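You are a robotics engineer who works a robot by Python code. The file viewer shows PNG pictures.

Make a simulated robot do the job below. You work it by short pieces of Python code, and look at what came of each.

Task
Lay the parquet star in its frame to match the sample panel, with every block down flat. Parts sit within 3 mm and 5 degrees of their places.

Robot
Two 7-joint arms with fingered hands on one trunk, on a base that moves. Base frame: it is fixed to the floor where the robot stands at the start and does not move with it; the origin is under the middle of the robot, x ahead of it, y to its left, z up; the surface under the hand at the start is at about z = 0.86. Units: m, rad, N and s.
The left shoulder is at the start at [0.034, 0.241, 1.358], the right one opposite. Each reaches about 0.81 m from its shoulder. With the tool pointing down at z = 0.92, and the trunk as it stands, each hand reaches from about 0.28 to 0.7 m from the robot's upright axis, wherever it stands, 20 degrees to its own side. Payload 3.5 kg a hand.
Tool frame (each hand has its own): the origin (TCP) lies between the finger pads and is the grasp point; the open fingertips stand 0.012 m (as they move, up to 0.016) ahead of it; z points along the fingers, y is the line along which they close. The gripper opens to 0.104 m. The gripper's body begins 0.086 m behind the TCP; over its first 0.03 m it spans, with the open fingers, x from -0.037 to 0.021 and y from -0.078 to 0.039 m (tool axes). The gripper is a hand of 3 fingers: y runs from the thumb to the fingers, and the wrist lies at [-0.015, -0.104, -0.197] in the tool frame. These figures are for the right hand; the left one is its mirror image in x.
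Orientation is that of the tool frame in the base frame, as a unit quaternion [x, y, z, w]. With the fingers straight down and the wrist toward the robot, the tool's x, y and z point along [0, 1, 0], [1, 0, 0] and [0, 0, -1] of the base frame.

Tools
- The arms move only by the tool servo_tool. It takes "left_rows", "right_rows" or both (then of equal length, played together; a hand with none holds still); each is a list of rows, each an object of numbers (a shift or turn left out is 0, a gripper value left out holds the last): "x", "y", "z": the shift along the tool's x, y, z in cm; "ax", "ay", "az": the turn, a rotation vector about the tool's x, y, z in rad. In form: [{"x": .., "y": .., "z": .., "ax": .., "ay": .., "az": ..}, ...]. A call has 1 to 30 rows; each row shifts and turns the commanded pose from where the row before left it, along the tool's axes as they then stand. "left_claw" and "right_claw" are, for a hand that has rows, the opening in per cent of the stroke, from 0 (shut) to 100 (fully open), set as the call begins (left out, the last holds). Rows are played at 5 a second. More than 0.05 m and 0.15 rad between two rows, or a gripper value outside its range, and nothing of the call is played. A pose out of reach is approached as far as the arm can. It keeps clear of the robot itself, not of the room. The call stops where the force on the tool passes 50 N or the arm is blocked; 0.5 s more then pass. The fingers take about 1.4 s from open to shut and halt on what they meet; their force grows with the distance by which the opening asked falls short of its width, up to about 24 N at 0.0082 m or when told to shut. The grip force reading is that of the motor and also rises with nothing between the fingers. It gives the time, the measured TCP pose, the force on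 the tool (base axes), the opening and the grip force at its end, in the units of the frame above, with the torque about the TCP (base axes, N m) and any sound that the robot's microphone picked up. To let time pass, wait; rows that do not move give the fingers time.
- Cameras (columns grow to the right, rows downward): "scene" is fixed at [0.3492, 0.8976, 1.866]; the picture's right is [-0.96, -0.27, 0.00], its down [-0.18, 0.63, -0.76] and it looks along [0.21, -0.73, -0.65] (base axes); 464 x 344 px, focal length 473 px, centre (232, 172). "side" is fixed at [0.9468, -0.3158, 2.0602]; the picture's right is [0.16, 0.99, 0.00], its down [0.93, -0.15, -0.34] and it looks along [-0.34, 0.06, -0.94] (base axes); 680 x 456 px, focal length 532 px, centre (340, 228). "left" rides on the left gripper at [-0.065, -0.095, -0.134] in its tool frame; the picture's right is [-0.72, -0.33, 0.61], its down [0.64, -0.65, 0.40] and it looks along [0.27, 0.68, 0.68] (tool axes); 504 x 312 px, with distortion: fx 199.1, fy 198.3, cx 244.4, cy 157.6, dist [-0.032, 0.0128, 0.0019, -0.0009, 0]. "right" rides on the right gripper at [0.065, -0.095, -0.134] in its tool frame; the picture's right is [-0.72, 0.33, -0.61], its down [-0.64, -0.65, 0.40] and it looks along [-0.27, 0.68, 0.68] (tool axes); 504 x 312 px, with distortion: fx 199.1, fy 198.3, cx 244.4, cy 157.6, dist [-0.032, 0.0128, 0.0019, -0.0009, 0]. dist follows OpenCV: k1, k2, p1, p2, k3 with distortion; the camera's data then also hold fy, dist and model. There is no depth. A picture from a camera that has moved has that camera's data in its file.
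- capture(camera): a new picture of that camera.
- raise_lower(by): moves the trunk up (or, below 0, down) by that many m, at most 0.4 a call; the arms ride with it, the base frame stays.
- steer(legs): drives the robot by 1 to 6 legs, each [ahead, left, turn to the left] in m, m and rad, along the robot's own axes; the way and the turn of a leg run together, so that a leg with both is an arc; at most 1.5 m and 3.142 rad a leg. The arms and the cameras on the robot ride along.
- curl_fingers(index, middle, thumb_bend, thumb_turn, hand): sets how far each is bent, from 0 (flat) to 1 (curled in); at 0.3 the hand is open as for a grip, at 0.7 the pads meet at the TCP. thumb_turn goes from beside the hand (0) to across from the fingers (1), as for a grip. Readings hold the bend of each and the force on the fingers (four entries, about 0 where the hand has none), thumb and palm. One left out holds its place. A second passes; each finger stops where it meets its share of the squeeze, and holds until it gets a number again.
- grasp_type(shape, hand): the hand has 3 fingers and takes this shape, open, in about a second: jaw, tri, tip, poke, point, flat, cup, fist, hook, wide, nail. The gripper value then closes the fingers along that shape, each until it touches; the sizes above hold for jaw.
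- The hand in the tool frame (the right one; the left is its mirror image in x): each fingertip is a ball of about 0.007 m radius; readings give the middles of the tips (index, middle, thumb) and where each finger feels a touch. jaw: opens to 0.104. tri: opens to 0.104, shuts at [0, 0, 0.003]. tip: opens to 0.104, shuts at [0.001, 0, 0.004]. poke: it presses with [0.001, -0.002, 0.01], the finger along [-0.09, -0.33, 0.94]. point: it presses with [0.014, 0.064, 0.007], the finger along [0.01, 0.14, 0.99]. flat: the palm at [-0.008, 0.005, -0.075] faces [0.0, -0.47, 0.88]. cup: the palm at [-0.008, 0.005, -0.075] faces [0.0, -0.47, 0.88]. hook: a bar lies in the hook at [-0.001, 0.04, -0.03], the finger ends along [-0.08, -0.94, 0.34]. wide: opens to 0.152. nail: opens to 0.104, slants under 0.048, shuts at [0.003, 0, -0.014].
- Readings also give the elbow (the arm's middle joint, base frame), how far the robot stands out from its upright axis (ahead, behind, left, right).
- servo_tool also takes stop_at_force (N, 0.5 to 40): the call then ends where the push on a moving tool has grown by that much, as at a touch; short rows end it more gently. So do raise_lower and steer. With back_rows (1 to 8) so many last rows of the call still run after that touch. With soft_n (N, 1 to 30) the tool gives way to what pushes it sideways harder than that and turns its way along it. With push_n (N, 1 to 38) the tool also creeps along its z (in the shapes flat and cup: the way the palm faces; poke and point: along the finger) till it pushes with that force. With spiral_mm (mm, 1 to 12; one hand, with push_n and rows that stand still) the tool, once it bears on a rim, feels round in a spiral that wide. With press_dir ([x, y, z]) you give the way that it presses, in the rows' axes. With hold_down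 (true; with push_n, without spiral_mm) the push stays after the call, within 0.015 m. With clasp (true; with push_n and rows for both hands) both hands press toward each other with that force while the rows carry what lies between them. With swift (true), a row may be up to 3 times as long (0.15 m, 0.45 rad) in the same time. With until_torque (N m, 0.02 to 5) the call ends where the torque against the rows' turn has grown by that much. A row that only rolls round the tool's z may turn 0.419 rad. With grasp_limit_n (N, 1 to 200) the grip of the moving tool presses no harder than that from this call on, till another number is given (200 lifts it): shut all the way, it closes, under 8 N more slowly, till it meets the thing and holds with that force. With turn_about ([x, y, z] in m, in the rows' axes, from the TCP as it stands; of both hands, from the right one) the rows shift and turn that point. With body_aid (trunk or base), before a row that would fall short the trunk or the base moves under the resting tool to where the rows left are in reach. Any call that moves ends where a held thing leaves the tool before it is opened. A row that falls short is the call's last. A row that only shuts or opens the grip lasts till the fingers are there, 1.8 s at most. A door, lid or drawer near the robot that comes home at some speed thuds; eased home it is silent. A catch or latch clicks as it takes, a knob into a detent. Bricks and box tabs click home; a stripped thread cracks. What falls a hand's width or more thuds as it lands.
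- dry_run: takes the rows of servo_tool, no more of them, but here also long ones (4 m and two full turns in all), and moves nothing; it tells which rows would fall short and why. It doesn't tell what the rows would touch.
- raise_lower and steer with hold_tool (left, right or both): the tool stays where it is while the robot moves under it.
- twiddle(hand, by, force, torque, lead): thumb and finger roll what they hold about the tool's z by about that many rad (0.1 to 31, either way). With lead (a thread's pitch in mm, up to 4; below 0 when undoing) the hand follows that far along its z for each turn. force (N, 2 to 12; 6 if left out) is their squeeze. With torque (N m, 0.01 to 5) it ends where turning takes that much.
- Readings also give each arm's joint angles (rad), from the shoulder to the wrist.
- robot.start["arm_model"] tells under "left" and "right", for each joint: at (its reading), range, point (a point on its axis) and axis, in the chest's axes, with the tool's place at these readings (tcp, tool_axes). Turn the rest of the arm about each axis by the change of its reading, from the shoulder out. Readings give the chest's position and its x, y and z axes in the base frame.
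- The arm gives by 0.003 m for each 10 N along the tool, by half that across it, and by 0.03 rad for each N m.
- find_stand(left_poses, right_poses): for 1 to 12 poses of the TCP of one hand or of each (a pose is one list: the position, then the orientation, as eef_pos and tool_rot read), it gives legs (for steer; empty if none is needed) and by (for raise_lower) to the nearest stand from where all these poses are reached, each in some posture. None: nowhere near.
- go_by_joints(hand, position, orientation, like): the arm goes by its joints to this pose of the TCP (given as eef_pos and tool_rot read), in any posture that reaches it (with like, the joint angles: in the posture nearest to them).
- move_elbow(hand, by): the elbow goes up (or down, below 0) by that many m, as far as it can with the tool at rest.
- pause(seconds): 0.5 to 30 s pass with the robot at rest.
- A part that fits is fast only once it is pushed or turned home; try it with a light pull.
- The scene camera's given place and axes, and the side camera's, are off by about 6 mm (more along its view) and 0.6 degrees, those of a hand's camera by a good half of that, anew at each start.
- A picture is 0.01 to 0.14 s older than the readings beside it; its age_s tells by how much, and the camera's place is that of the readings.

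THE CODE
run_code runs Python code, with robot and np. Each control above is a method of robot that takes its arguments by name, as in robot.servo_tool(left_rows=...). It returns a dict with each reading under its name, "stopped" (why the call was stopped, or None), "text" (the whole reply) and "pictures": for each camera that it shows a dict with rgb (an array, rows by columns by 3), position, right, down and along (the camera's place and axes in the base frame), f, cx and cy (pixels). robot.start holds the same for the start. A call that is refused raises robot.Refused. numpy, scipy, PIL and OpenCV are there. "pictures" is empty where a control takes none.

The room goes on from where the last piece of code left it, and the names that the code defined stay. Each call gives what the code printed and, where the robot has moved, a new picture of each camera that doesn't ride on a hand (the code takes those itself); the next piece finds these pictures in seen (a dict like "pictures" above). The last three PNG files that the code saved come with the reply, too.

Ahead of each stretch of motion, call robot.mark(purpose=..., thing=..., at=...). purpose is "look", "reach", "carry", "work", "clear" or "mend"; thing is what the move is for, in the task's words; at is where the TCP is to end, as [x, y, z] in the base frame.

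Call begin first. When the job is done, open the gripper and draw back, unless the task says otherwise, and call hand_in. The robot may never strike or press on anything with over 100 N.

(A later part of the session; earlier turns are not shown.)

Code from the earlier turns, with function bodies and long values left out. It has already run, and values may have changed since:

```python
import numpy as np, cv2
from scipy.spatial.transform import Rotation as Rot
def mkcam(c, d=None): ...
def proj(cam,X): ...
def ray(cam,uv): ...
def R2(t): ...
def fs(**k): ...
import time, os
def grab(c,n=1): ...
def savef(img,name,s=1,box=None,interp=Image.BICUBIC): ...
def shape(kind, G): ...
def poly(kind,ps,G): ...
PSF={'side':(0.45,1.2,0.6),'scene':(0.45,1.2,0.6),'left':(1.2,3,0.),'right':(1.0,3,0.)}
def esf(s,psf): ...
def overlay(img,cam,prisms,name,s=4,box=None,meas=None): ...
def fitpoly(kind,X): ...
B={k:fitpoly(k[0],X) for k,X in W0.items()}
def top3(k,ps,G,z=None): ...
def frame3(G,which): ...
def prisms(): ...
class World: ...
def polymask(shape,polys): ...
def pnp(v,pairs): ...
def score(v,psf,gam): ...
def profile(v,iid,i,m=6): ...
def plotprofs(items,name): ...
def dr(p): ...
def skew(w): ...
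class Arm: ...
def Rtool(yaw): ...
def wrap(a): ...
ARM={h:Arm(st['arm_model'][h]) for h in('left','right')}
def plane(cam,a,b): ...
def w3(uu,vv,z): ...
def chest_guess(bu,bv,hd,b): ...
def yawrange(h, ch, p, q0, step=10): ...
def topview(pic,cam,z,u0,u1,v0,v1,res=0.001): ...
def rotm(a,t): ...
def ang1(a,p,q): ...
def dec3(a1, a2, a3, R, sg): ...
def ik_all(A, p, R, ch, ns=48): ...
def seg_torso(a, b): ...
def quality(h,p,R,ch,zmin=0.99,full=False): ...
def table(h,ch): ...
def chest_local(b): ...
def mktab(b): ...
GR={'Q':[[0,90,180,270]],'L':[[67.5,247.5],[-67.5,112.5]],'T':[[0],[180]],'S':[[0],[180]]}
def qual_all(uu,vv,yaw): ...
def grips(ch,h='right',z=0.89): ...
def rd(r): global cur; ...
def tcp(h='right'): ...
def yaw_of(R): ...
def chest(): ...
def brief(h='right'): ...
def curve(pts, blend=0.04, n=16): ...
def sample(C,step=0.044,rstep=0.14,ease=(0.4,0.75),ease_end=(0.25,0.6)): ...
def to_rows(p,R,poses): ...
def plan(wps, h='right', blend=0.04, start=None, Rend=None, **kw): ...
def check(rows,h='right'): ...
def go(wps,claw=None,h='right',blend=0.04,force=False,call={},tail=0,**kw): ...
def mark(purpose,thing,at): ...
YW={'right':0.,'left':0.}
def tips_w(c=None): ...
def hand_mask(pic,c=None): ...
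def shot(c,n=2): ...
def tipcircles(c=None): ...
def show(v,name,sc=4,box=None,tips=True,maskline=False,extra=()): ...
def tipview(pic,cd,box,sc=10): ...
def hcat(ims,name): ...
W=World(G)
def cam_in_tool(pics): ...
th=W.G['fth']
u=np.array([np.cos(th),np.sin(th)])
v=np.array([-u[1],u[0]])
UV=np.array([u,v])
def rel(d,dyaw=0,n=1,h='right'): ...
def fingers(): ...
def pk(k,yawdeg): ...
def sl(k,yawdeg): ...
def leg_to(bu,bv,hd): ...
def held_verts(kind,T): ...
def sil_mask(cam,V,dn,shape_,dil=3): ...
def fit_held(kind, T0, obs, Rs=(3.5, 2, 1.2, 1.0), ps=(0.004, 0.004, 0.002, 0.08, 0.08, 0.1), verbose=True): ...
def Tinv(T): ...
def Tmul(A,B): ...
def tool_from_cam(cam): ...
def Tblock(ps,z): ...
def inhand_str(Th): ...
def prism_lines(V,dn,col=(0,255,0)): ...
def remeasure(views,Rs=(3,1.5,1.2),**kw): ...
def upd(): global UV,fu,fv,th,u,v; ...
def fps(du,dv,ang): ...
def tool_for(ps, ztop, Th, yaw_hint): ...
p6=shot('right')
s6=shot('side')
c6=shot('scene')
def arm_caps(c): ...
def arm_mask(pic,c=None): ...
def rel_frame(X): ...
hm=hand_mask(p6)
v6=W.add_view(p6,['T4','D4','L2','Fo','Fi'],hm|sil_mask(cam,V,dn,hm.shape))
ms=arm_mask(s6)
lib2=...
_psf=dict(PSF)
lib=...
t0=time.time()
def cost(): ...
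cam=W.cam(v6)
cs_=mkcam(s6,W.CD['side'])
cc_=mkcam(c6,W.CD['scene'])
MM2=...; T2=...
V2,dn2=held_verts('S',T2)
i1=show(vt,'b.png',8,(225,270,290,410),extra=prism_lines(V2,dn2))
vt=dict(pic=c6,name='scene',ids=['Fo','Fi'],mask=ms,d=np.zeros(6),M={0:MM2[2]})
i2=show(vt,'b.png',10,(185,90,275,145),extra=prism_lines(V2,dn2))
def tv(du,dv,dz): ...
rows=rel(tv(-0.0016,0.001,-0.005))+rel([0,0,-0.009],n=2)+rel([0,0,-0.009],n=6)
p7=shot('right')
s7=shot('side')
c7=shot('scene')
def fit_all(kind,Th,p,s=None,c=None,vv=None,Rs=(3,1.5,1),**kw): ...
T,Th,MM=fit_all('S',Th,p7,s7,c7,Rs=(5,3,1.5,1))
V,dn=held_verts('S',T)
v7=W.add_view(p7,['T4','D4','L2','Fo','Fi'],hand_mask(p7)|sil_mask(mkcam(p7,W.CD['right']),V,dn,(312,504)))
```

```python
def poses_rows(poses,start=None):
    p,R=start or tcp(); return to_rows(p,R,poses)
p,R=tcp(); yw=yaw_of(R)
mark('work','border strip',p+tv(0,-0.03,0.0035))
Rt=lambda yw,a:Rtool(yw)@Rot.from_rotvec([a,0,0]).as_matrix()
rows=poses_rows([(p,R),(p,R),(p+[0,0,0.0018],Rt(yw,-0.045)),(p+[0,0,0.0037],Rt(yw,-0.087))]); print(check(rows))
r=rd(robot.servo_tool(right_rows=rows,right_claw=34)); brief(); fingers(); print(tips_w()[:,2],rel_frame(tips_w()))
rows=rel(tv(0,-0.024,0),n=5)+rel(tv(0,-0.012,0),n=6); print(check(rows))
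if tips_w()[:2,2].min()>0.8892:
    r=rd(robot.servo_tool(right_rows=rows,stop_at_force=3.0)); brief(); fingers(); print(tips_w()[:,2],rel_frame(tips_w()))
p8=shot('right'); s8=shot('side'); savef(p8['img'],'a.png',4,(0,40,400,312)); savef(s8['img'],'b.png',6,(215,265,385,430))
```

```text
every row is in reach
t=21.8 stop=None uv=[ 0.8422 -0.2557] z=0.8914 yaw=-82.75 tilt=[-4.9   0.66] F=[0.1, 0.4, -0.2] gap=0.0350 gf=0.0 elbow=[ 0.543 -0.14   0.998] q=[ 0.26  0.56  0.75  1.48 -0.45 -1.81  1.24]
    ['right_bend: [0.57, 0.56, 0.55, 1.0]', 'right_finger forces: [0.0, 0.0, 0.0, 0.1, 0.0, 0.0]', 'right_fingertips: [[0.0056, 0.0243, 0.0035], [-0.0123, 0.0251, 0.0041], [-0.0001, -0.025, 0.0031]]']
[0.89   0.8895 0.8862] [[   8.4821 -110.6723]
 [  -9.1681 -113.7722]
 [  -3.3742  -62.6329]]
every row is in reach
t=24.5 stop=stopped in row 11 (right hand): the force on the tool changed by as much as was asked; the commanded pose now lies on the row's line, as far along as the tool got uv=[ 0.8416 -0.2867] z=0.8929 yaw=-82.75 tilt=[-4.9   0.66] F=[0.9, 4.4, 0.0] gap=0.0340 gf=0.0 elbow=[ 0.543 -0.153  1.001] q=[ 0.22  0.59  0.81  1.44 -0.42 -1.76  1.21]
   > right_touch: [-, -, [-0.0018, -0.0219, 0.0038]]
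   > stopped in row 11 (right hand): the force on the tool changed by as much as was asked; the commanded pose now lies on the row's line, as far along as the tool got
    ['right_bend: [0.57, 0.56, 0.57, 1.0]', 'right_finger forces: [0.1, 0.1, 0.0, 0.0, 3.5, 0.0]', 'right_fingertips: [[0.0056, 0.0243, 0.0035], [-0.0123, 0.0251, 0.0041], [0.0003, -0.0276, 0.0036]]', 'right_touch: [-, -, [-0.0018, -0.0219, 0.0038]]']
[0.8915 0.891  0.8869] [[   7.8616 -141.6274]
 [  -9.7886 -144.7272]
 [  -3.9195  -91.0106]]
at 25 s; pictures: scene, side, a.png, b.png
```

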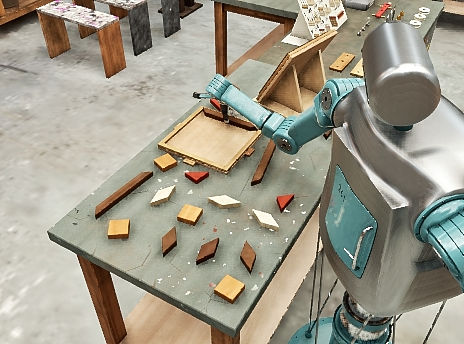

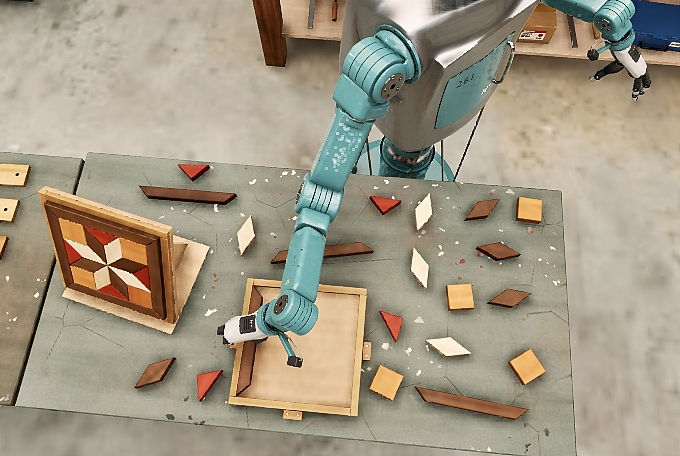

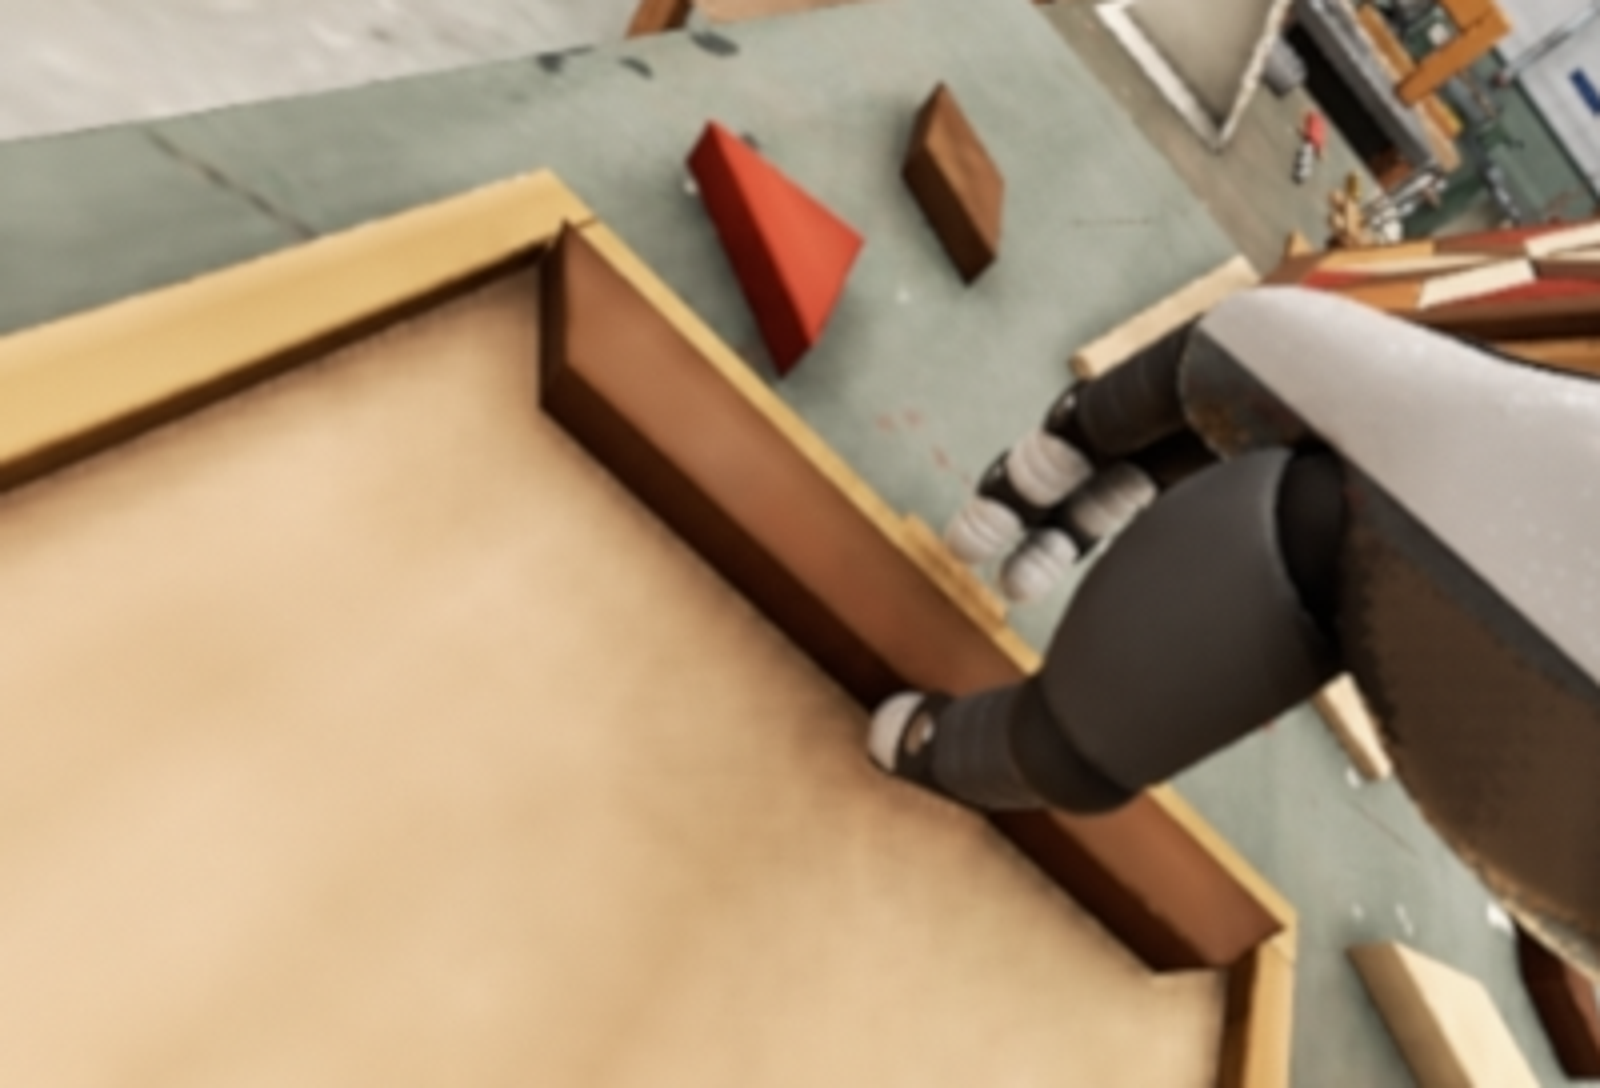

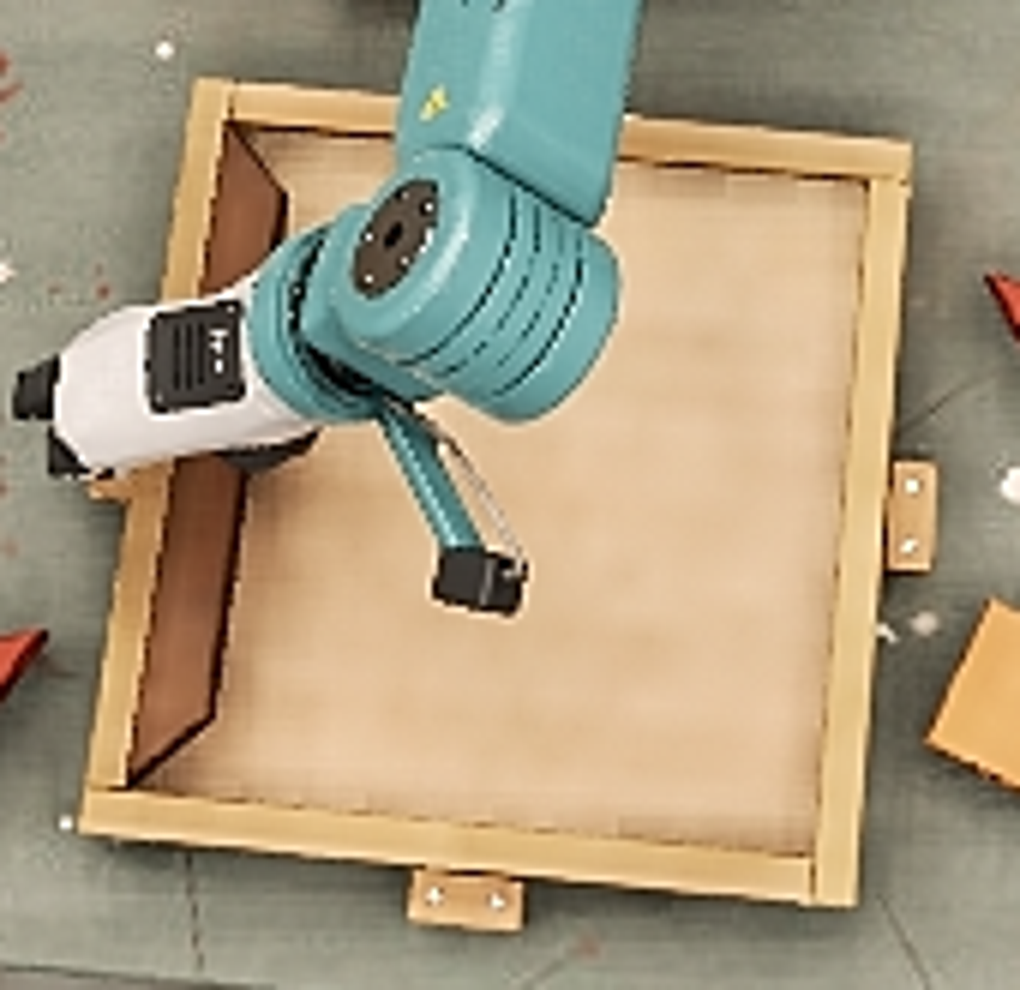

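```python
lib10 = r'''
def planes_of(V,dn):
    up=-dn/np.linalg.norm(dn); N=[up,-up]; D=[up@V[0],-up@(V[0]+dn)]
    for i in range(len(V)):
        e=V[(i+1)%len(V)]-V[i]; n=np.cross(e/np.linalg.norm(e),up); N.append(n); D.append(n@V[i])
    return np.array(N),np.array(D)
def rim_prisms(G):
    Vo,Vi=frame3(G,'Fo'),frame3(G,'Fi'); dn=np.array([0,0,G['zt']-G['zr']])
    return [(np.array([Vi[i],Vo[i],Vo[(i+1)%4],Vi[(i+1)%4]]),dn) for i in range(4)]
def cast(cam,uv,prs,G):
    # labels: 0 floor/table; 10*j+1 top of j; 10*j+2.. sides; the rim is j=99
    d=ray(cam,uv); sh=d.shape[:-1]; d=d.reshape(-1,3); lab=np.zeros(len(d),int)
    with np.errstate(all='ignore'):
        tf=(G['zf']-cam['p'][2])/d[:,2]; X=cam['p'][:2]+d[:,:2]*tf[:,None]; Xf=(X-[G['fx'],G['fy']])@R2(G['fth'])
        best=np.where((np.abs(Xf).max(1)<G['Fo']/2-0.002)&(tf>0),tf,np.inf)
        for j,(V,dn) in prs:
            N,D=planes_of(V,dn); den=d@N.T; t=(D-N@cam['p'])/den
            tin=np.where(den<0,t,-np.inf); k=tin.argmax(1); t0=tin.max(1); t1=np.where(den>0,t,np.inf).min(1)
            hit=(t0<t1)&(t0>0)&(t0<best); best[hit]=t0[hit]; lab[hit]=10*j+np.where(k[hit]==0,1,k[hit] if j!=99 else 2)
    return lab.reshape(sh)
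def fit_profile(s,y,w,psf,R,mode,m,kside=0.45):
    def fit(d1,d2,full=False):
        d1=np.atleast_1d(d1)[:,None]; d2=np.atleast_1d(d2)[:,None]
        e1=esf(s[None]-d1,psf); e2=esf(s[None]-w-d2,psf) if (w>0 or mode=='joint') else e1
        B=np.stack([1-e1,e1-e2,e2,e2*np.clip(s[None]-w-d2,0,None)/m],-1)
        A=np.einsum('gni,gnj->gij',B,B); r=np.einsum('gni,nc->gic',B,y)
        if mode=='joint': lam=np.array([-0.15,1,-0.15,0.]); wt=5*len(s); rs=0.5*len(s)
        else: lam=np.array([-kside,1,0,0.]); wt=0.003*len(s); rs=0.002*len(s)
        c=np.linalg.solve(A+wt*np.outer(lam,lam)+np.diag([1e-6,1e-6,1e-6,rs]),r)
        cost=(y*y).sum()-np.einsum('gic,gic->g',c,r)
        return (cost,c) if full else cost
    def par(g,c,i):
        den=c[i-1]-2*c[i]+c[i+1]; st=g[1]-g[0]
        return g[i]+st*0.5*(c[i-1]-c[i+1])/max(den,1e-9), max(den,1e-9)/st**2/2
    g=np.arange(-R,R+1e-6,0.125 if R<2.1 else 0.25)
    if mode=='joint':
        gs=np.arange(0,max(2.6,w+R+0.6),0.2); D1,GG=np.meshgrid(g,gs); c=fit(D1.ravel(),(D1+GG-w).ravel()).reshape(D1.shape)
        pr=c.min(0); i=int(np.argmin(pr))
        if i in(0,len(g)-1): return None
        d,cur=par(g,pr,i); gap=gs[np.argmin(c[:,i])]; cost,col=fit(d,d+gap-w,True); rms=np.sqrt(max(cost[0],0)/(3*len(s)))
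        return dict(d1=d,sd1=np.hypot(0.25,3*rms/np.sqrt(cur)),gap=gap,rms=rms,col=col[0])
    c=fit(g,g); i=int(np.argmin(c))
    if i in(0,len(g)-1): return None
    d,cur=par(g,c,i); o={}
    if w>2.2*psf[0]+1.2:
        d1=d2=d; gg=np.arange(-1.,1.01,0.125)
        for it in range(3):
            c=fit(d1+gg,d2+0*gg); i=int(np.argmin(c)); ok1=0<i<len(gg)-1
            if ok1: e,cur1=par(gg,c,i); d1+=e
            c=fit(d1+0*gg,d2+gg); i=int(np.argmin(c)); ok2=0<i<len(gg)-1
            if ok2: e,cur2=par(gg,c,i); d2+=e
        cost,col=fit(d1,d2,True); rms=np.sqrt(max(cost[0],0)/(3*len(s)))
        if ok1: o.update(d1=d1,sd1=np.hypot(0.08,3*rms/np.sqrt(cur1)))
        if ok2: o.update(d2=d2,sd2=np.hypot(0.16,3*rms/np.sqrt(cur2)))
    else:
        cost,col=fit(d,d,True); rms=np.sqrt(max(cost[0],0)/(3*len(s))); o.update(d1=d,sd1=np.hypot(0.14 if w==0 else 0.2,3*rms/np.sqrt(cur)))
    o.update(rms=rms,col=col[0]); return o
def meas2(img,cam,V,dn,j,prs,G,psf,R=1.5,inward=False,mask=None,trim=0.004,lev1=True):
    n=len(V); up=-dn/np.linalg.norm(dn); segs=[]; hand=cam['dist'] is not None; H,Wd=img.shape[:2]; m=2.0*psf[0]+1.6+R*0.6
    for i in range(n):
        a,b=V[i],V[(i+1)%n]; Le=np.linalg.norm(b-a); n3=np.cross((b-a)/Le,up)*(-1 if inward else 1)
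        ff=np.linspace(trim/Le,1-trim/Le,60); X=a+(b-a)*ff[:,None]; Y=(X-cam['p'])@cam['R'].T; ok=(Y[:,2]>0.03)&((Y[:,0]**2+Y[:,1]**2)<2.6*Y[:,2]**2)
        if ok.sum()<3: continue
        ff=ff[ok]; sl=np.r_[0,np.cumsum(np.linalg.norm(np.diff(proj(cam,X[ok]),axis=0),axis=1))]
        k=max(1,int(round(sl[-1]/(11. if hand else 9.)))); fr=np.interp(np.linspace(0,sl[-1],k+1),sl,ff)
        for f0,f1 in zip(fr[:-1],fr[1:]):
            mid=a+(b-a)*(f0+f1)/2; pa,pb,pm,pn,pd=proj(cam,np.array([a+(b-a)*f0,a+(b-a)*f1,mid,mid+n3*0.001,mid+dn])); L=np.linalg.norm(pb-pa)
            if L<2.5 or not(3<pm[0]<Wd-3 and 3<pm[1]<H-3): continue
            if mask is not None and mask[int(pm[1]),int(pm[0])]: continue
            t=(pb-pa)/L; nn=np.array([-t[1],t[0]])
            if nn@(pn-pm)<0: nn=-nn
            w=nn@(pd-pm); sh=t@(pd-pm)
            if w<0.15: w=sh=0.
            segs.append((i,(f0+f1)/2,pm,t,nn,L,w,sh,pd))
    if not segs: return []
    sg=np.arange(-m-1,max(s[6] for s in segs)+m+3,0.25)+0.125; i0=int(np.searchsorted(sg,0))
    UVs=np.array([[s[2]+sg[:,None]*s[4]+(al*s[5]+(s[7]*np.clip(sg/s[6],0,1) if s[6]>0 else 0*sg))[:,None]*s[3] for al in(0,-0.5,0.5)] for s in segs])
    LB=cast(cam,UVs,prs,G); out=[]; own=10*j+1; need=1.3*psf[0]+1.0
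    for (i,f,pm,t,nn,L,w0,sh,pd),lb in zip(segs,LB):
        ins=lb[:,:i0-1][:,::-1]; bad=(ins!=own).any(0); m_in=min(m,0.25*(np.argmax(bad) if bad.any() else 1e3)-0.4*psf[0])
        if m_in<need*0.9: continue
        def runs(o):
            c=np.r_[0,np.where(np.diff(o)!=0)[0]+1,len(o)]; return [(o[a],a*0.25,b*0.25) for a,b in zip(c[:-1],c[1:])]
        RR=[runs(l[i0:]) for l in lb]; rs=RR[0]; ownside=lambda l:l//10==j and l%10>1; l1ok=False
        def dom(rs):
            for l,a,b in rs:
                if a>3.6: return None
                if b-a>=need+0.4: return (l,a,b)
        dd=[dom(r_) for r_ in RR]
        if all(d is not None and d[0]%10==1 and d[0]//10 not in(j,99) and d[0]==dd[0][0] for d in dd) and j!=99 and (dd[0][1]>0 or G.get('_h') is None):
            mode='joint'; w=dd[0][1]; m_out=min(m,min(d[2] for d in dd)-w-0.4*psf[0]); shw=sh*w/w0 if w0>0 else 0
        elif ownside(rs[0][0]) and w0>0:
            w=min(rs[0][2],w0); full=abs(rs[0][2]-w0)<0.4
            if full: w=w0
            mode='step'; shw=sh*w/w0; nx=[[x for x in r_ if x[2]>w+0.9][:1] for r_ in RR]
            good=all(x and x[0][0]==nx[0][0][0] and x[0][1]<w+0.9 and not ownside(x[0][0]) for x in nx) and min(x[0][2] for x in nx)-w>need+0.4
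            if good: m_out=min(m,min(x[0][2] for x in nx)-w-0.4*psf[0]); l1ok=full and lev1
            elif all(ownside(r_[0][0]) for r_ in RR) and min(r_[0][2] for r_ in RR)>need+0.8:
                m_out=min(m,min(r_[0][2] for r_ in RR)-0.8*psf[0]); w=0; shw=0
            else: continue
        elif all(d is not None and d[1]<0.3 and d[0]==dd[0][0] for d in dd):
            mode='step'; w=shw=0; m_out=min(m,min(d[2] for d in dd)-0.4*psf[0])
        else: continue
        cs=np.array([pm+t*a*L/2+nn*b+t*c for a in(-1,1) for b,c in((-m_in,0),(0,0),(w,shw),(w+m_out,shw))]); x0,y0=np.floor(cs.min(0)).astype(int); x1,y1=np.ceil(cs.max(0)).astype(int)
        if x0<0 or y0<0 or x1>Wd or y1>H: continue
        xx,yy=np.meshgrid(np.arange(x0,x1),np.arange(y0,y1)); q=np.stack([xx+0.5,yy+0.5],-1); s=(q-pm)@nn; al=(q-pm)@t
        if w>0: al=al-shw*np.clip(s/w,0,1)
        ok=(s>-m_in)&(s<w+m_out)&(abs(al)<=L/2); n0=ok.sum()
        if mask is not None:
            ok&=~mask[y0:y1,x0:x1]
            if ok.sum()<0.7*n0: continue
        s=s[ok]; y=img[y0:y1,x0:x1][ok].astype(float)
        if (s<-psf[0]).sum()<3 or (s>w+psf[0]).sum()<3: continue
        o=fit_profile(s,y,w,psf,max(0.75,min(R,m_in-0.5,m_out-0.5+(w if w>3 else 0))),mode,m)
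        if o is None: continue
        base=dict(i=i,f=f,n=nn,rms=o['rms'],col=o['col'],w=w,mode=mode,gap=o.get('gap'))
        if 'd1' in o: out.append(dict(base,lev=0,pt=pm+nn*o['d1'],sd=o['sd1']))
        if 'd2' in o and l1ok: out.append(dict(base,lev=1,pt=pd+nn*o['d2'],sd=o['sd2']))
    return out
def view_prisms(ids,held=None):
    prs=[(k+1,W.verts(i)) for k,i in enumerate(ids) if i not in('Fo','Fi')]+[(99,x) for x in rim_prisms(W.G)]
    if held is not None: prs.append((98,held[:2]))
    return prs
def in_view(cam,V,shape_):
    Y=(V-cam['p'])@cam['R'].T; ok=(Y[:,2]>0.02)&((Y[:,0]**2+Y[:,1]**2)<3.5*Y[:,2]**2)
    return ok.any()
def measure(v,R=1.5,only=None):
    cam=W.cam(v); prs=[x for x in view_prisms(v['ids'],v.get('held')) if x[0]>=98 or in_view(cam,x[1][0],0)]; vis={x[0] for x in prs}
    for k,iid in enumerate(v['ids']):
        if only is not None and iid not in only: continue
        fr=iid in('Fo','Fi')
        if not fr and k+1 not in vis: continue
        V,dn=W.verts(iid); c=V.mean(0); near=[x for x in prs if fr or x[0]>=98 or np.linalg.norm(x[1][0].mean(0)-c)<0.25]
        m=meas2(v['pic']['img'],cam,V,dn,99 if fr else k+1,near,W.G,PSF[v['name']],R,iid=='Fi',v['mask'],0.01 if fr else 0.004,iid!='Fo')
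        if iid=='Fo': m=[q for q in m if abs(q['f']-0.5)>0.13 and (q['w']==0 or q['w']>4)]
        if iid=='Fi': m=[q for q in m if q['w']>0]
        v['M'][iid]=m
def fit_held2(kind,T0,views,Rs=(3.5,2,1.2,1.0),ps=(0.003,0.003,0.0015,0.05,0.05,0.08),verbose=True,extra=None):
    x=np.zeros(6); mk=lambda x:(T0[0]+x[:3],Rot.from_rotvec(x[3:]).as_matrix()@T0[1]); ps=np.array(ps); cams=[W.cam(v) for v in views]
    for R in Rs:
        V,dn=held_verts(kind,mk(x)); MM=[]
        for v,cam in zip(views,cams):
            prs=[y for y in view_prisms(v['ids'],(V,dn)) if y[0]>=98 or np.linalg.norm(y[1][0].mean(0)-V.mean(0))<0.3]
            MM.append(meas2(v['pic']['img'],cam,V,dn,98,prs,dict(W.G,_h=1),PSF[v['name']],R if v['name']=='right' else min(R,1.5),mask=v['mask'],trim=0.003))
        AR=[[np.array([q[k] for q in M]) for k in('i','f','lev','pt','n','sd')] if M else None for M in MM]
        def res(x):
            V,dn=held_verts(kind,mk(x)); out=[np.zeros(0)]
            for cam,a in zip(cams,AR):
                if a is None: continue
                i,f,l,pt,N,sd=a; X=V[i]*(1-f)[:,None]+V[(i+1)%len(V)]*f[:,None]+l[:,None]*dn
                out.append(((proj(cam,X)-pt)*N).sum(1)/np.hypot(sd,0.12))
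            if extra is not None: out.append(extra(mk(x)))
            return np.concatenate(out)
        for it in range(6):
            r=res(x); J=np.array([(res(x+1e-5*e)-r)/1e-5 for e in np.eye(6)]).T; w=1/(1+(r/(2.0 if R<2.5 else 6))**2)
            H=J.T@(J*w[:,None])+np.diag(1/ps**2); x=x-np.linalg.solve(H,J.T@(w*r)+x/ps**2)
    r=res(x); k=0; T=mk(x)
    for v,M in zip(views,MM):
        for q in M: q['bad']=abs(r[k])>3.5; k+=1
        v['held']=held_verts(kind,T); v['HM']=M
    sd=np.sqrt(np.diag(np.linalg.inv(H)))
    if verbose: print('   held n',[len(M) for M in MM],'mad %.2f'%np.median(abs(r)),'sd',(sd[:3]*1000).round(2),np.degrees(sd[3:]).round(2))
    return T
def vshow(v,sc,box):
    M=v['M']; v['M']=dict(M,_h=v.get('HM',[]))
    im=show(v,'_t.png',sc,box,extra=prism_lines(*v['held'][:2]) if v.get('held') is not None else ()); v['M']=M; os.remove('_t.png'); return im
def newview(pic,add=True):
    vv=W.add_view(pic,list(NOW.values())+['Fo','Fi'],hand_mask(pic) if pic['name']=='right' else arm_mask(pic),vs=[5.5e-4]*3+[1.8e-3]*3 if pic['name']=='right' else None)
    if not add: W.V.pop()
    return vv
def psf_(iid):
    p=W.I[iid]['ps']; return np.r_[rel_frame(p[:2]),np.degrees(wrap(p[2]-th))]
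'''
open('lib10.py','w').write(lib10); exec(lib10)
NOW={k:k for k in B if k!='S2'}
v7['held']=(V,dn); v7['mask']=hand_mask(p7); v7['ids']=list(NOW.values())+['Fo','Fi']
W.I['S2@1']=dict(kind='S',ps=fps(0,-W.G['Fi']/2+W.G['ws']/2,np.pi/2),base='zf'); NOW['S2']='S2@1'
v8=newview(p8); w8=newview(s8)
t0=time.time()
for R in (3,1.5,1.2):
    for vv in (v7,v8,w8): measure(vv,R)
    W.solve(iters=2,verbose=R==1.2)
upd(); print(time.time()-t0,psf_('S2@1'),v7['d']*1000,v8['d']*1000)
vshow(v8,4,(0,40,400,312)).save('a.png'); vshow(w8,6,(215,265,385,430)).save('b.png')
```

```text
aq=55.45(0.07) ad=55.68(0.08) at=54.73(0.09) Ls=241.92(0.33) ws=25.64(0.04) h=17.65(0.04) zt=862.21(0.42) fx=772.73(0.30) fy=-375.20(0.33) fth=-254.05(1.00) Fo=275.06(0.26) Fi=243.45(0.23) zr=882.17(0.42) zf=873.63(0.42)
side [ 1.2 -3.7 -4.5 -2.6 -1.3 -1.8] [0.9 1.  1.2 0.8 0.7 0.9]
scene [ 3.5 -2.7  8.4  0.4  0.1  2.6] [1.4 0.8 1.6 0.5 0.8 0.7]
left [-1.6  0.8 -3.   2.2  0.1 -0.1] [0.9 0.7 0.9 1.8 1.8 1.8]
right [-2.3 -1.2 -5.1 -1.2  4.1  4.6] [0.3 0.3 0.5 0.8 0.7 0.9]
[('scene', 169, 0.09), ('right', 118, 0.18), ('left', 124, 0.2), ('right', 114, 0.08), ('right', 83, 0.12), ('right', 91, 0.13), ('right', 71, 0.12), ('right', 95, 0.12), ('right', 65, 0.09), ('right', 93, 0.12), ('right', 126, 0.14), ('side', 204, 0.11)]
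8.353950262069702 [  -0.3109 -109.5189   89.9335] [ 0.1742 -0.0731  0.3169 -0.9572 -0.0719 -0.8835] [-0.436   0.7033  0.138  -0.7599  1.2435  1.2846]
at 25 s; pictures: a.png, b.png
```

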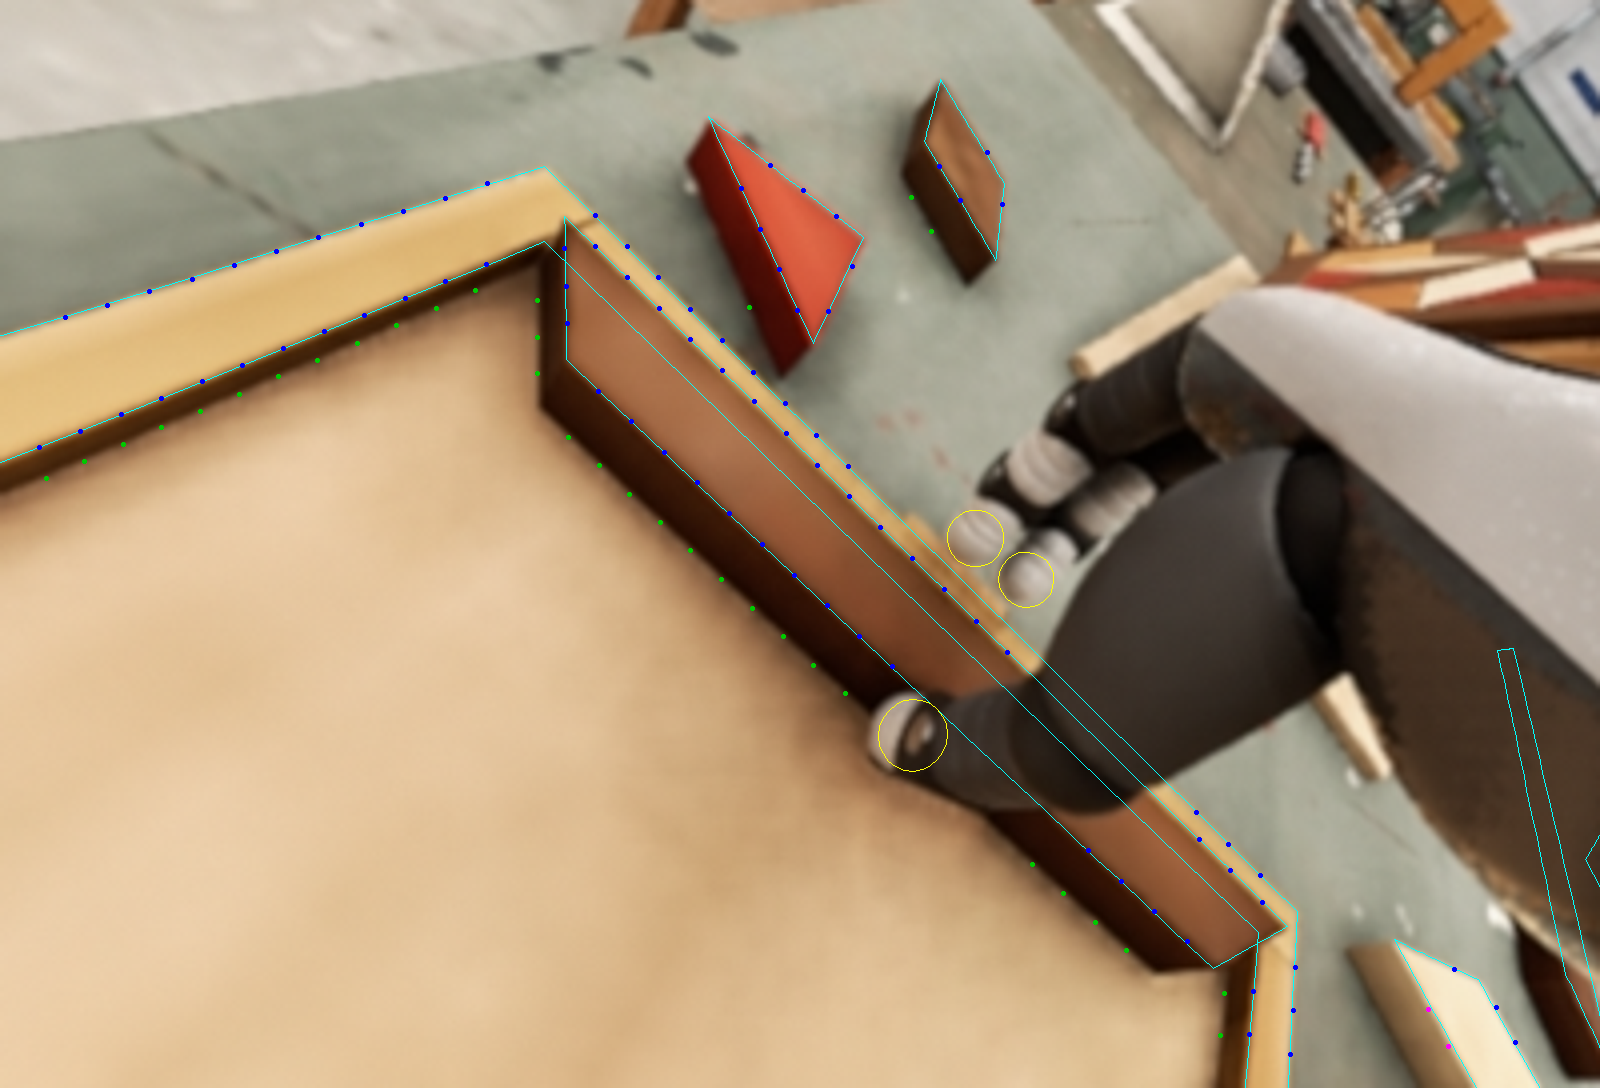

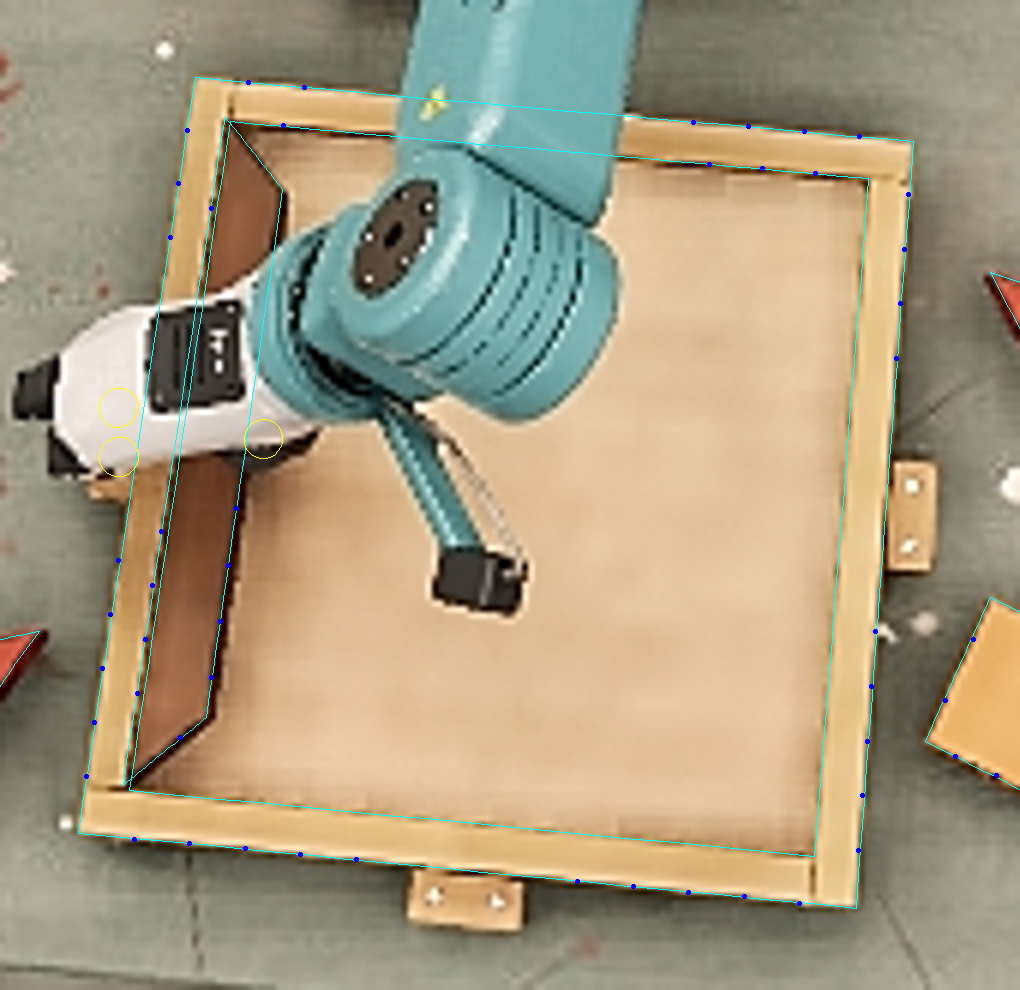

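```python
lib11 = r'''
def unwrapY(y,hint): return hint+wrap(y-hint)
def armcheck(poses,h='right'):
    # rough elbow forecast with the local model
    ch=chest(); q=np.array(cur[h+'_joint angles']); E=[]
    for p,R in poses:
        q,e,P=ARM[h].ik(p,R,q,ch,20); E.append(np.r_[UV@P[3][:2],P[3][2],e])
    return np.array(E)
def grip_pose(name,yawdeg,dx=0.0,dy=0.0,depth=0.0005):
    ps=W.I[NOW[name]]['ps']; c=[ps[2]+np.radians(g) for cl in GR[name[0]] for g in cl]; want=th+np.radians(yawdeg)
    yw=unwrapY(min(c,key=lambda a:abs(wrap(a-want))),want); R=Rtool(yw)
    return np.r_[ps[:2]+R[:2,0]*dx+R[:2,1]*dy,W.G[W.I[NOW[name]]['base']]+W.G['h']-depth,yw]
def close(limit=8,claw=0):
    r=rd(robot.servo_tool(right_rows=[dict(x=0.)],right_claw=claw,grasp_limit_n=limit)); brief(); fingers()
'''
open('lib11.py','w').write(lib11); exec(lib11)
p,R=tcp(); y0=YW['right']; g=grip_pose('S4',-5,dx=0.002,dy=0.0012); print(g,UV@g[:2])
mark('clear','border strip',p+tv(0,0.005,0.03))
wps=[np.r_[p+tv(0,0.006,0.002),y0],np.r_[p+tv(0,0.008,0.05),y0+0.08],np.r_[g[:2],0.935,g[3]],g]
rows,poses,S=plan(wps,blend=0.035); print(len(rows),check(rows)); print(armcheck(poses)[::3])
```

```text
[ 0.9567 -0.0334  0.8794 -0.3564] [0.9344 0.2081]
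16 every row is in reach
[[ 0.5448 -0.1546  1.0041  0.    ]
 [ 0.5542 -0.1358  1.004   0.    ]
 [ 0.569  -0.0918  1.0049  0.    ]
 [ 0.5874 -0.0382  1.0194  0.    ]
 [ 0.6054  0.0237  1.0542  0.    ]
 [ 0.602   0.0405  1.0584  0.0002]]
at 25 s; pictures: scene, side
```

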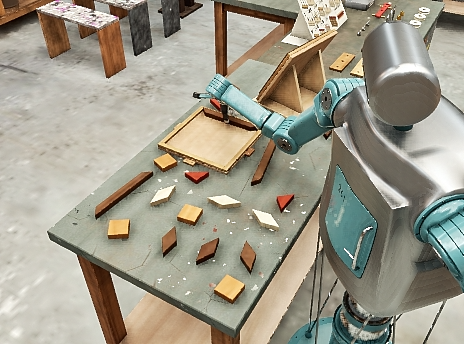

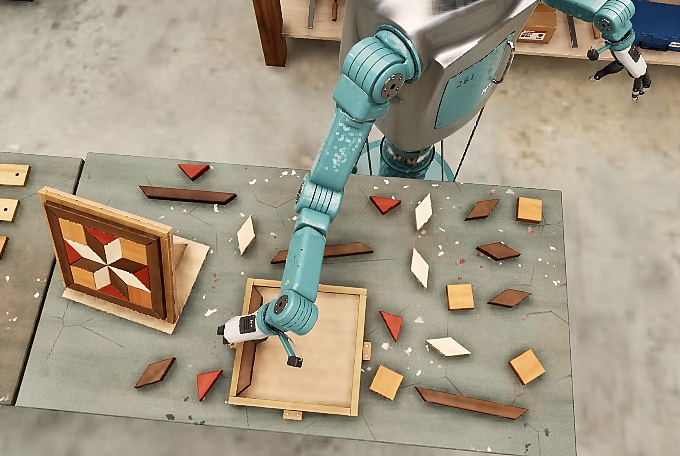

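```python
lib12 = r'''
def travel(wps,pre=(),post=(),claw=None,blend=0.04,call={},dry=False,Rend=None,**kw):
    # pre: small shifts (base axes) played first; post: absolute (x,y,z,yaw) poses played last
    p0,R0=tcp(); poses=[]; p=p0.copy()
    for d in pre: p=p+np.array(d); poses.append((p,R0))
    kw.setdefault('ease',(0.55,0.85) if len(pre) else (0.3,0.7)); kw.setdefault('ease_end',(0.5,0.8) if len(post) else (0.2,0.55))
    _,ps,S=plan(wps,'right',blend,start=(p,R0),Rend=Rend,**kw); poses+=ps; last=S[-1]; E=ps[-1][1]@Rtool(last[3]).T
    for w in post: poses.append((np.array(w[:3]),E@Rtool(w[3]))); last=np.array(w)
    rows=to_rows(p0,R0,poses); t=check(rows); A=armcheck(poses)
    if dry or 'every row is in reach' not in t: print('NOT MOVED:',len(rows),t,'elbow min z %.3f'%A[:,2].min()); return None
    a=dict(right_rows=rows); a.update(call)
    if claw is not None: a['right_claw']=float(claw)
    r=rd(robot.servo_tool(**a)); y=yaw_of(tcp()[1]); YW['right']=unwrapY(y,last[3]); brief()
    print('   rows',len(rows),'miss mm',((tcp()[0]-last[:3])*1000).round(2),'yaw deg',np.degrees(wrap(y-last[3])).round(2))
    return r
def up(w,dz): w=np.array(w,float); w[2]+=dz; return w
def atz(w,z): w=np.array(w,float); w[2]=z; return w
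def here(): p,R=tcp(); return np.r_[p,unwrapY(yaw_of(R),YW['right'])]
def refine(views,Rs=(3,1.5,1.2),full=True):
    for R in Rs:
        for vv in views: measure(vv,R)
        if full and R==Rs[-1]: W.solve(iters=2)
        else: W.solve(views=views,iters=3,freecam=False,freeG=[],insts=[])
    upd(); print('   views',[(vv['name'],vv['n'],round(vv['mad'] or 0,2),(vv['d']*1000).round(1).tolist() if vv['name']=='right' else '') for vv in views])
'''
open('lib12.py','w').write(lib12); exec(lib12)
mark('reach','border strip',g)
h0=here()
r=travel([atz(h0+np.r_[tv(0,0.008,0),0.06],0.945),atz(g,0.945),up(g,0.016)],pre=[tv(0,0.004,0),tv(0,0.002,0.004)],post=[up(g,0.005),g],claw=42)
p9=shot('right'); s9=shot('side'); v9=newview(p9); w9=newview(s9); refine([v9,w9])
print(inhand_str(Tmul(Tinv(tool_from_cam(W.cam(v9))),Tblock(W.I['S4']['ps'],W.G['zt']+W.G['h']))),psf_('S2@1'))
vshow(v9,4,(0,40,400,312)).save('a.png')
```

```text
t=28.9 stop=None uv=[0.9351 0.2085] z=0.8792 yaw=-5.81 tilt=[0.09 0.07] F=[-0.4, -0.4, 0.3] gap=0.0433 gf=0.0 elbow=[0.603 0.044 1.059] q=[ 0.92  0.28 -0.02  0.91 -0.22 -1.25  0.77]
   rows 19 miss mm [ 0.75  0.23 -0.15] yaw deg 0.05
   views [('right', 72, 0.15, [-0.5, -0.5, 0.3, 0.5, -0.8, 0.7]), ('side', 204, 0.1, '')]
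in hand mm [-2.39 -2.47 -1.87] tilt(x,y) [ 0.14 -0.12] ang -0.04 [  -0.3846 -109.4029   89.9484]
at 29 s; pictures: scene, side, a.png
```

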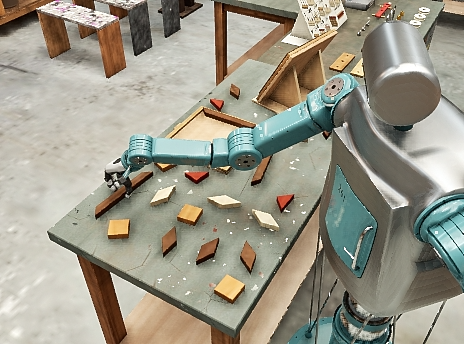

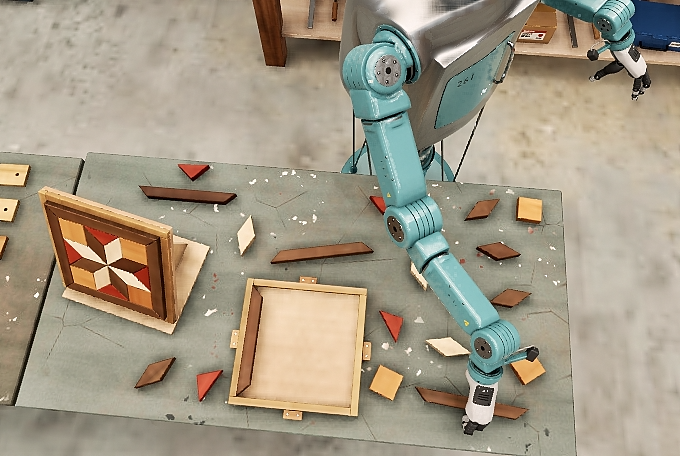

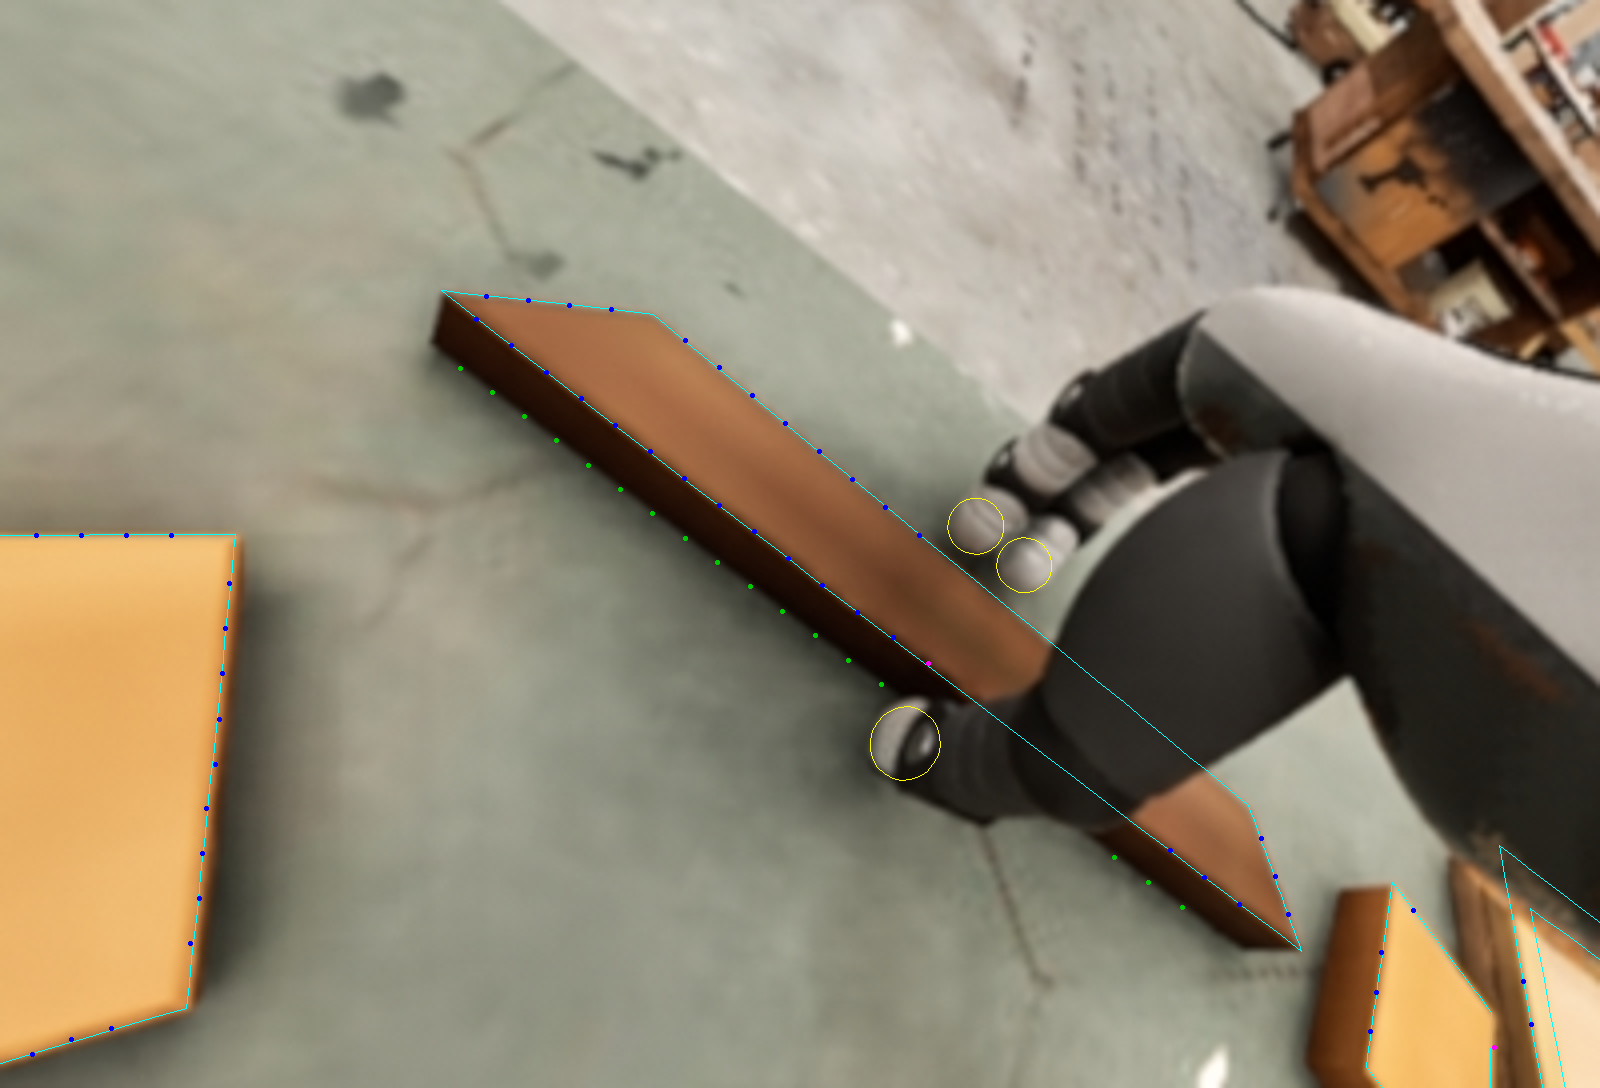

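```python
for vv in W.V:
    if vv['name']!='right': continue
    c=vv['pic']['cur']; Tr=(np.array(c['right_eef_pos']),Rot.from_quat(c['right_tool_rot']).as_matrix())
    a=Tmul(Tinv(Tr),tool_from_cam(W.cam(vv))); b=Tmul(Tinv(Tr),tool_from_cam(mkcam(vv['pic'],W.CD['right'])))
    print('refined-reading',(a[0]*1000).round(2),(Rot.from_matrix(a[1]).as_rotvec()*1000).round(1),' camreading-reading',(b[0]*1000).round(2),(Rot.from_matrix(b[1]).as_rotvec()*1000).round(1))
print(W.G)
```

```text
refined-reading [-0.58 -0.44 -1.43] [ 1.7 -0.7 -1.6]  camreading-reading [-1.62  0.28 -0.76] [-1.  -0.9  0.3]
refined-reading [-0.62  0.41  0.21] [ 0.   1.7 -0.2]  camreading-reading [-0.9  -0.46 -0.51] [ 1.9  1.9 -0.3]
refined-reading [0.76 0.07 0.34] [-2.8 -2.7  0.9]  camreading-reading [ 0.31 -0.68 -0.07] [-1.  -1.2  1.6]
refined-reading [-0.41 -0.01  1.28] [ 0.5  1.6 -1.4]  camreading-reading [0.44 0.09 0.85] [ 0.9  2.1 -1. ]
refined-reading [-0.02 -0.72  0.55] [-0.8 -0.8 -0.3]  camreading-reading [0.73 1.15 0.95] [-0.3 -1.1  0.7]
refined-reading [ 0.73  0.47 -0.83] [-0.9  0.7 -0.8]  camreading-reading [ 1.04 -0.39 -0.45] [-0.5 -0.9 -1.4]
refined-reading [-0.64 -1.34 -0.25] [ 3.   3.8 -2.6]  camreading-reading [-1.12 -0.78 -0.33] [ 1.2  2.2 -4.3]
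refined-reading [ 0.79 -0.63  0.29] [-0.2  0.2 -1.4]  camreading-reading [ 1.13 -0.82  0.24] [-1.1  1.4 -1.4]
refined-reading [ 0.32 -0.46  0.27] [-0.2  1.8  2.4]  camreading-reading [ 0.76  0.11 -0.25] [0.3 2.1 0.6]
refined-reading [-0.87  0.54  1.16] [0.5 1.2 1.2]  camreading-reading [-1.65  0.14  0.78] [0.6 0.  1.3]
{'aq': np.float64(0.05533071278353668), 'ad': np.float64(0.055594909749648355), 'at': np.float64(0.05463853406672084), 'Ls': np.float64(0.2417345512952825), 'ws': np.float64(0.02558587565132999), 'h': np.float64(0.017701519753269248), 'zt': np.float64(0.8622065895141799), 'fx': np.float64(0.7725575580653335), 'fy': np.float64(-0.37532637025133253), 'fth': np.float64(-0.2541295611103431), 'Fo': np.float64(0.2748360773486416), 'Fi': np.float64(0.24326546983435302), 'zr': np.float64(0.882184996891024), 'zf': np.float64(0.8736501733463011)}
at 29 s; pictures: none, as the robot has not moved
```

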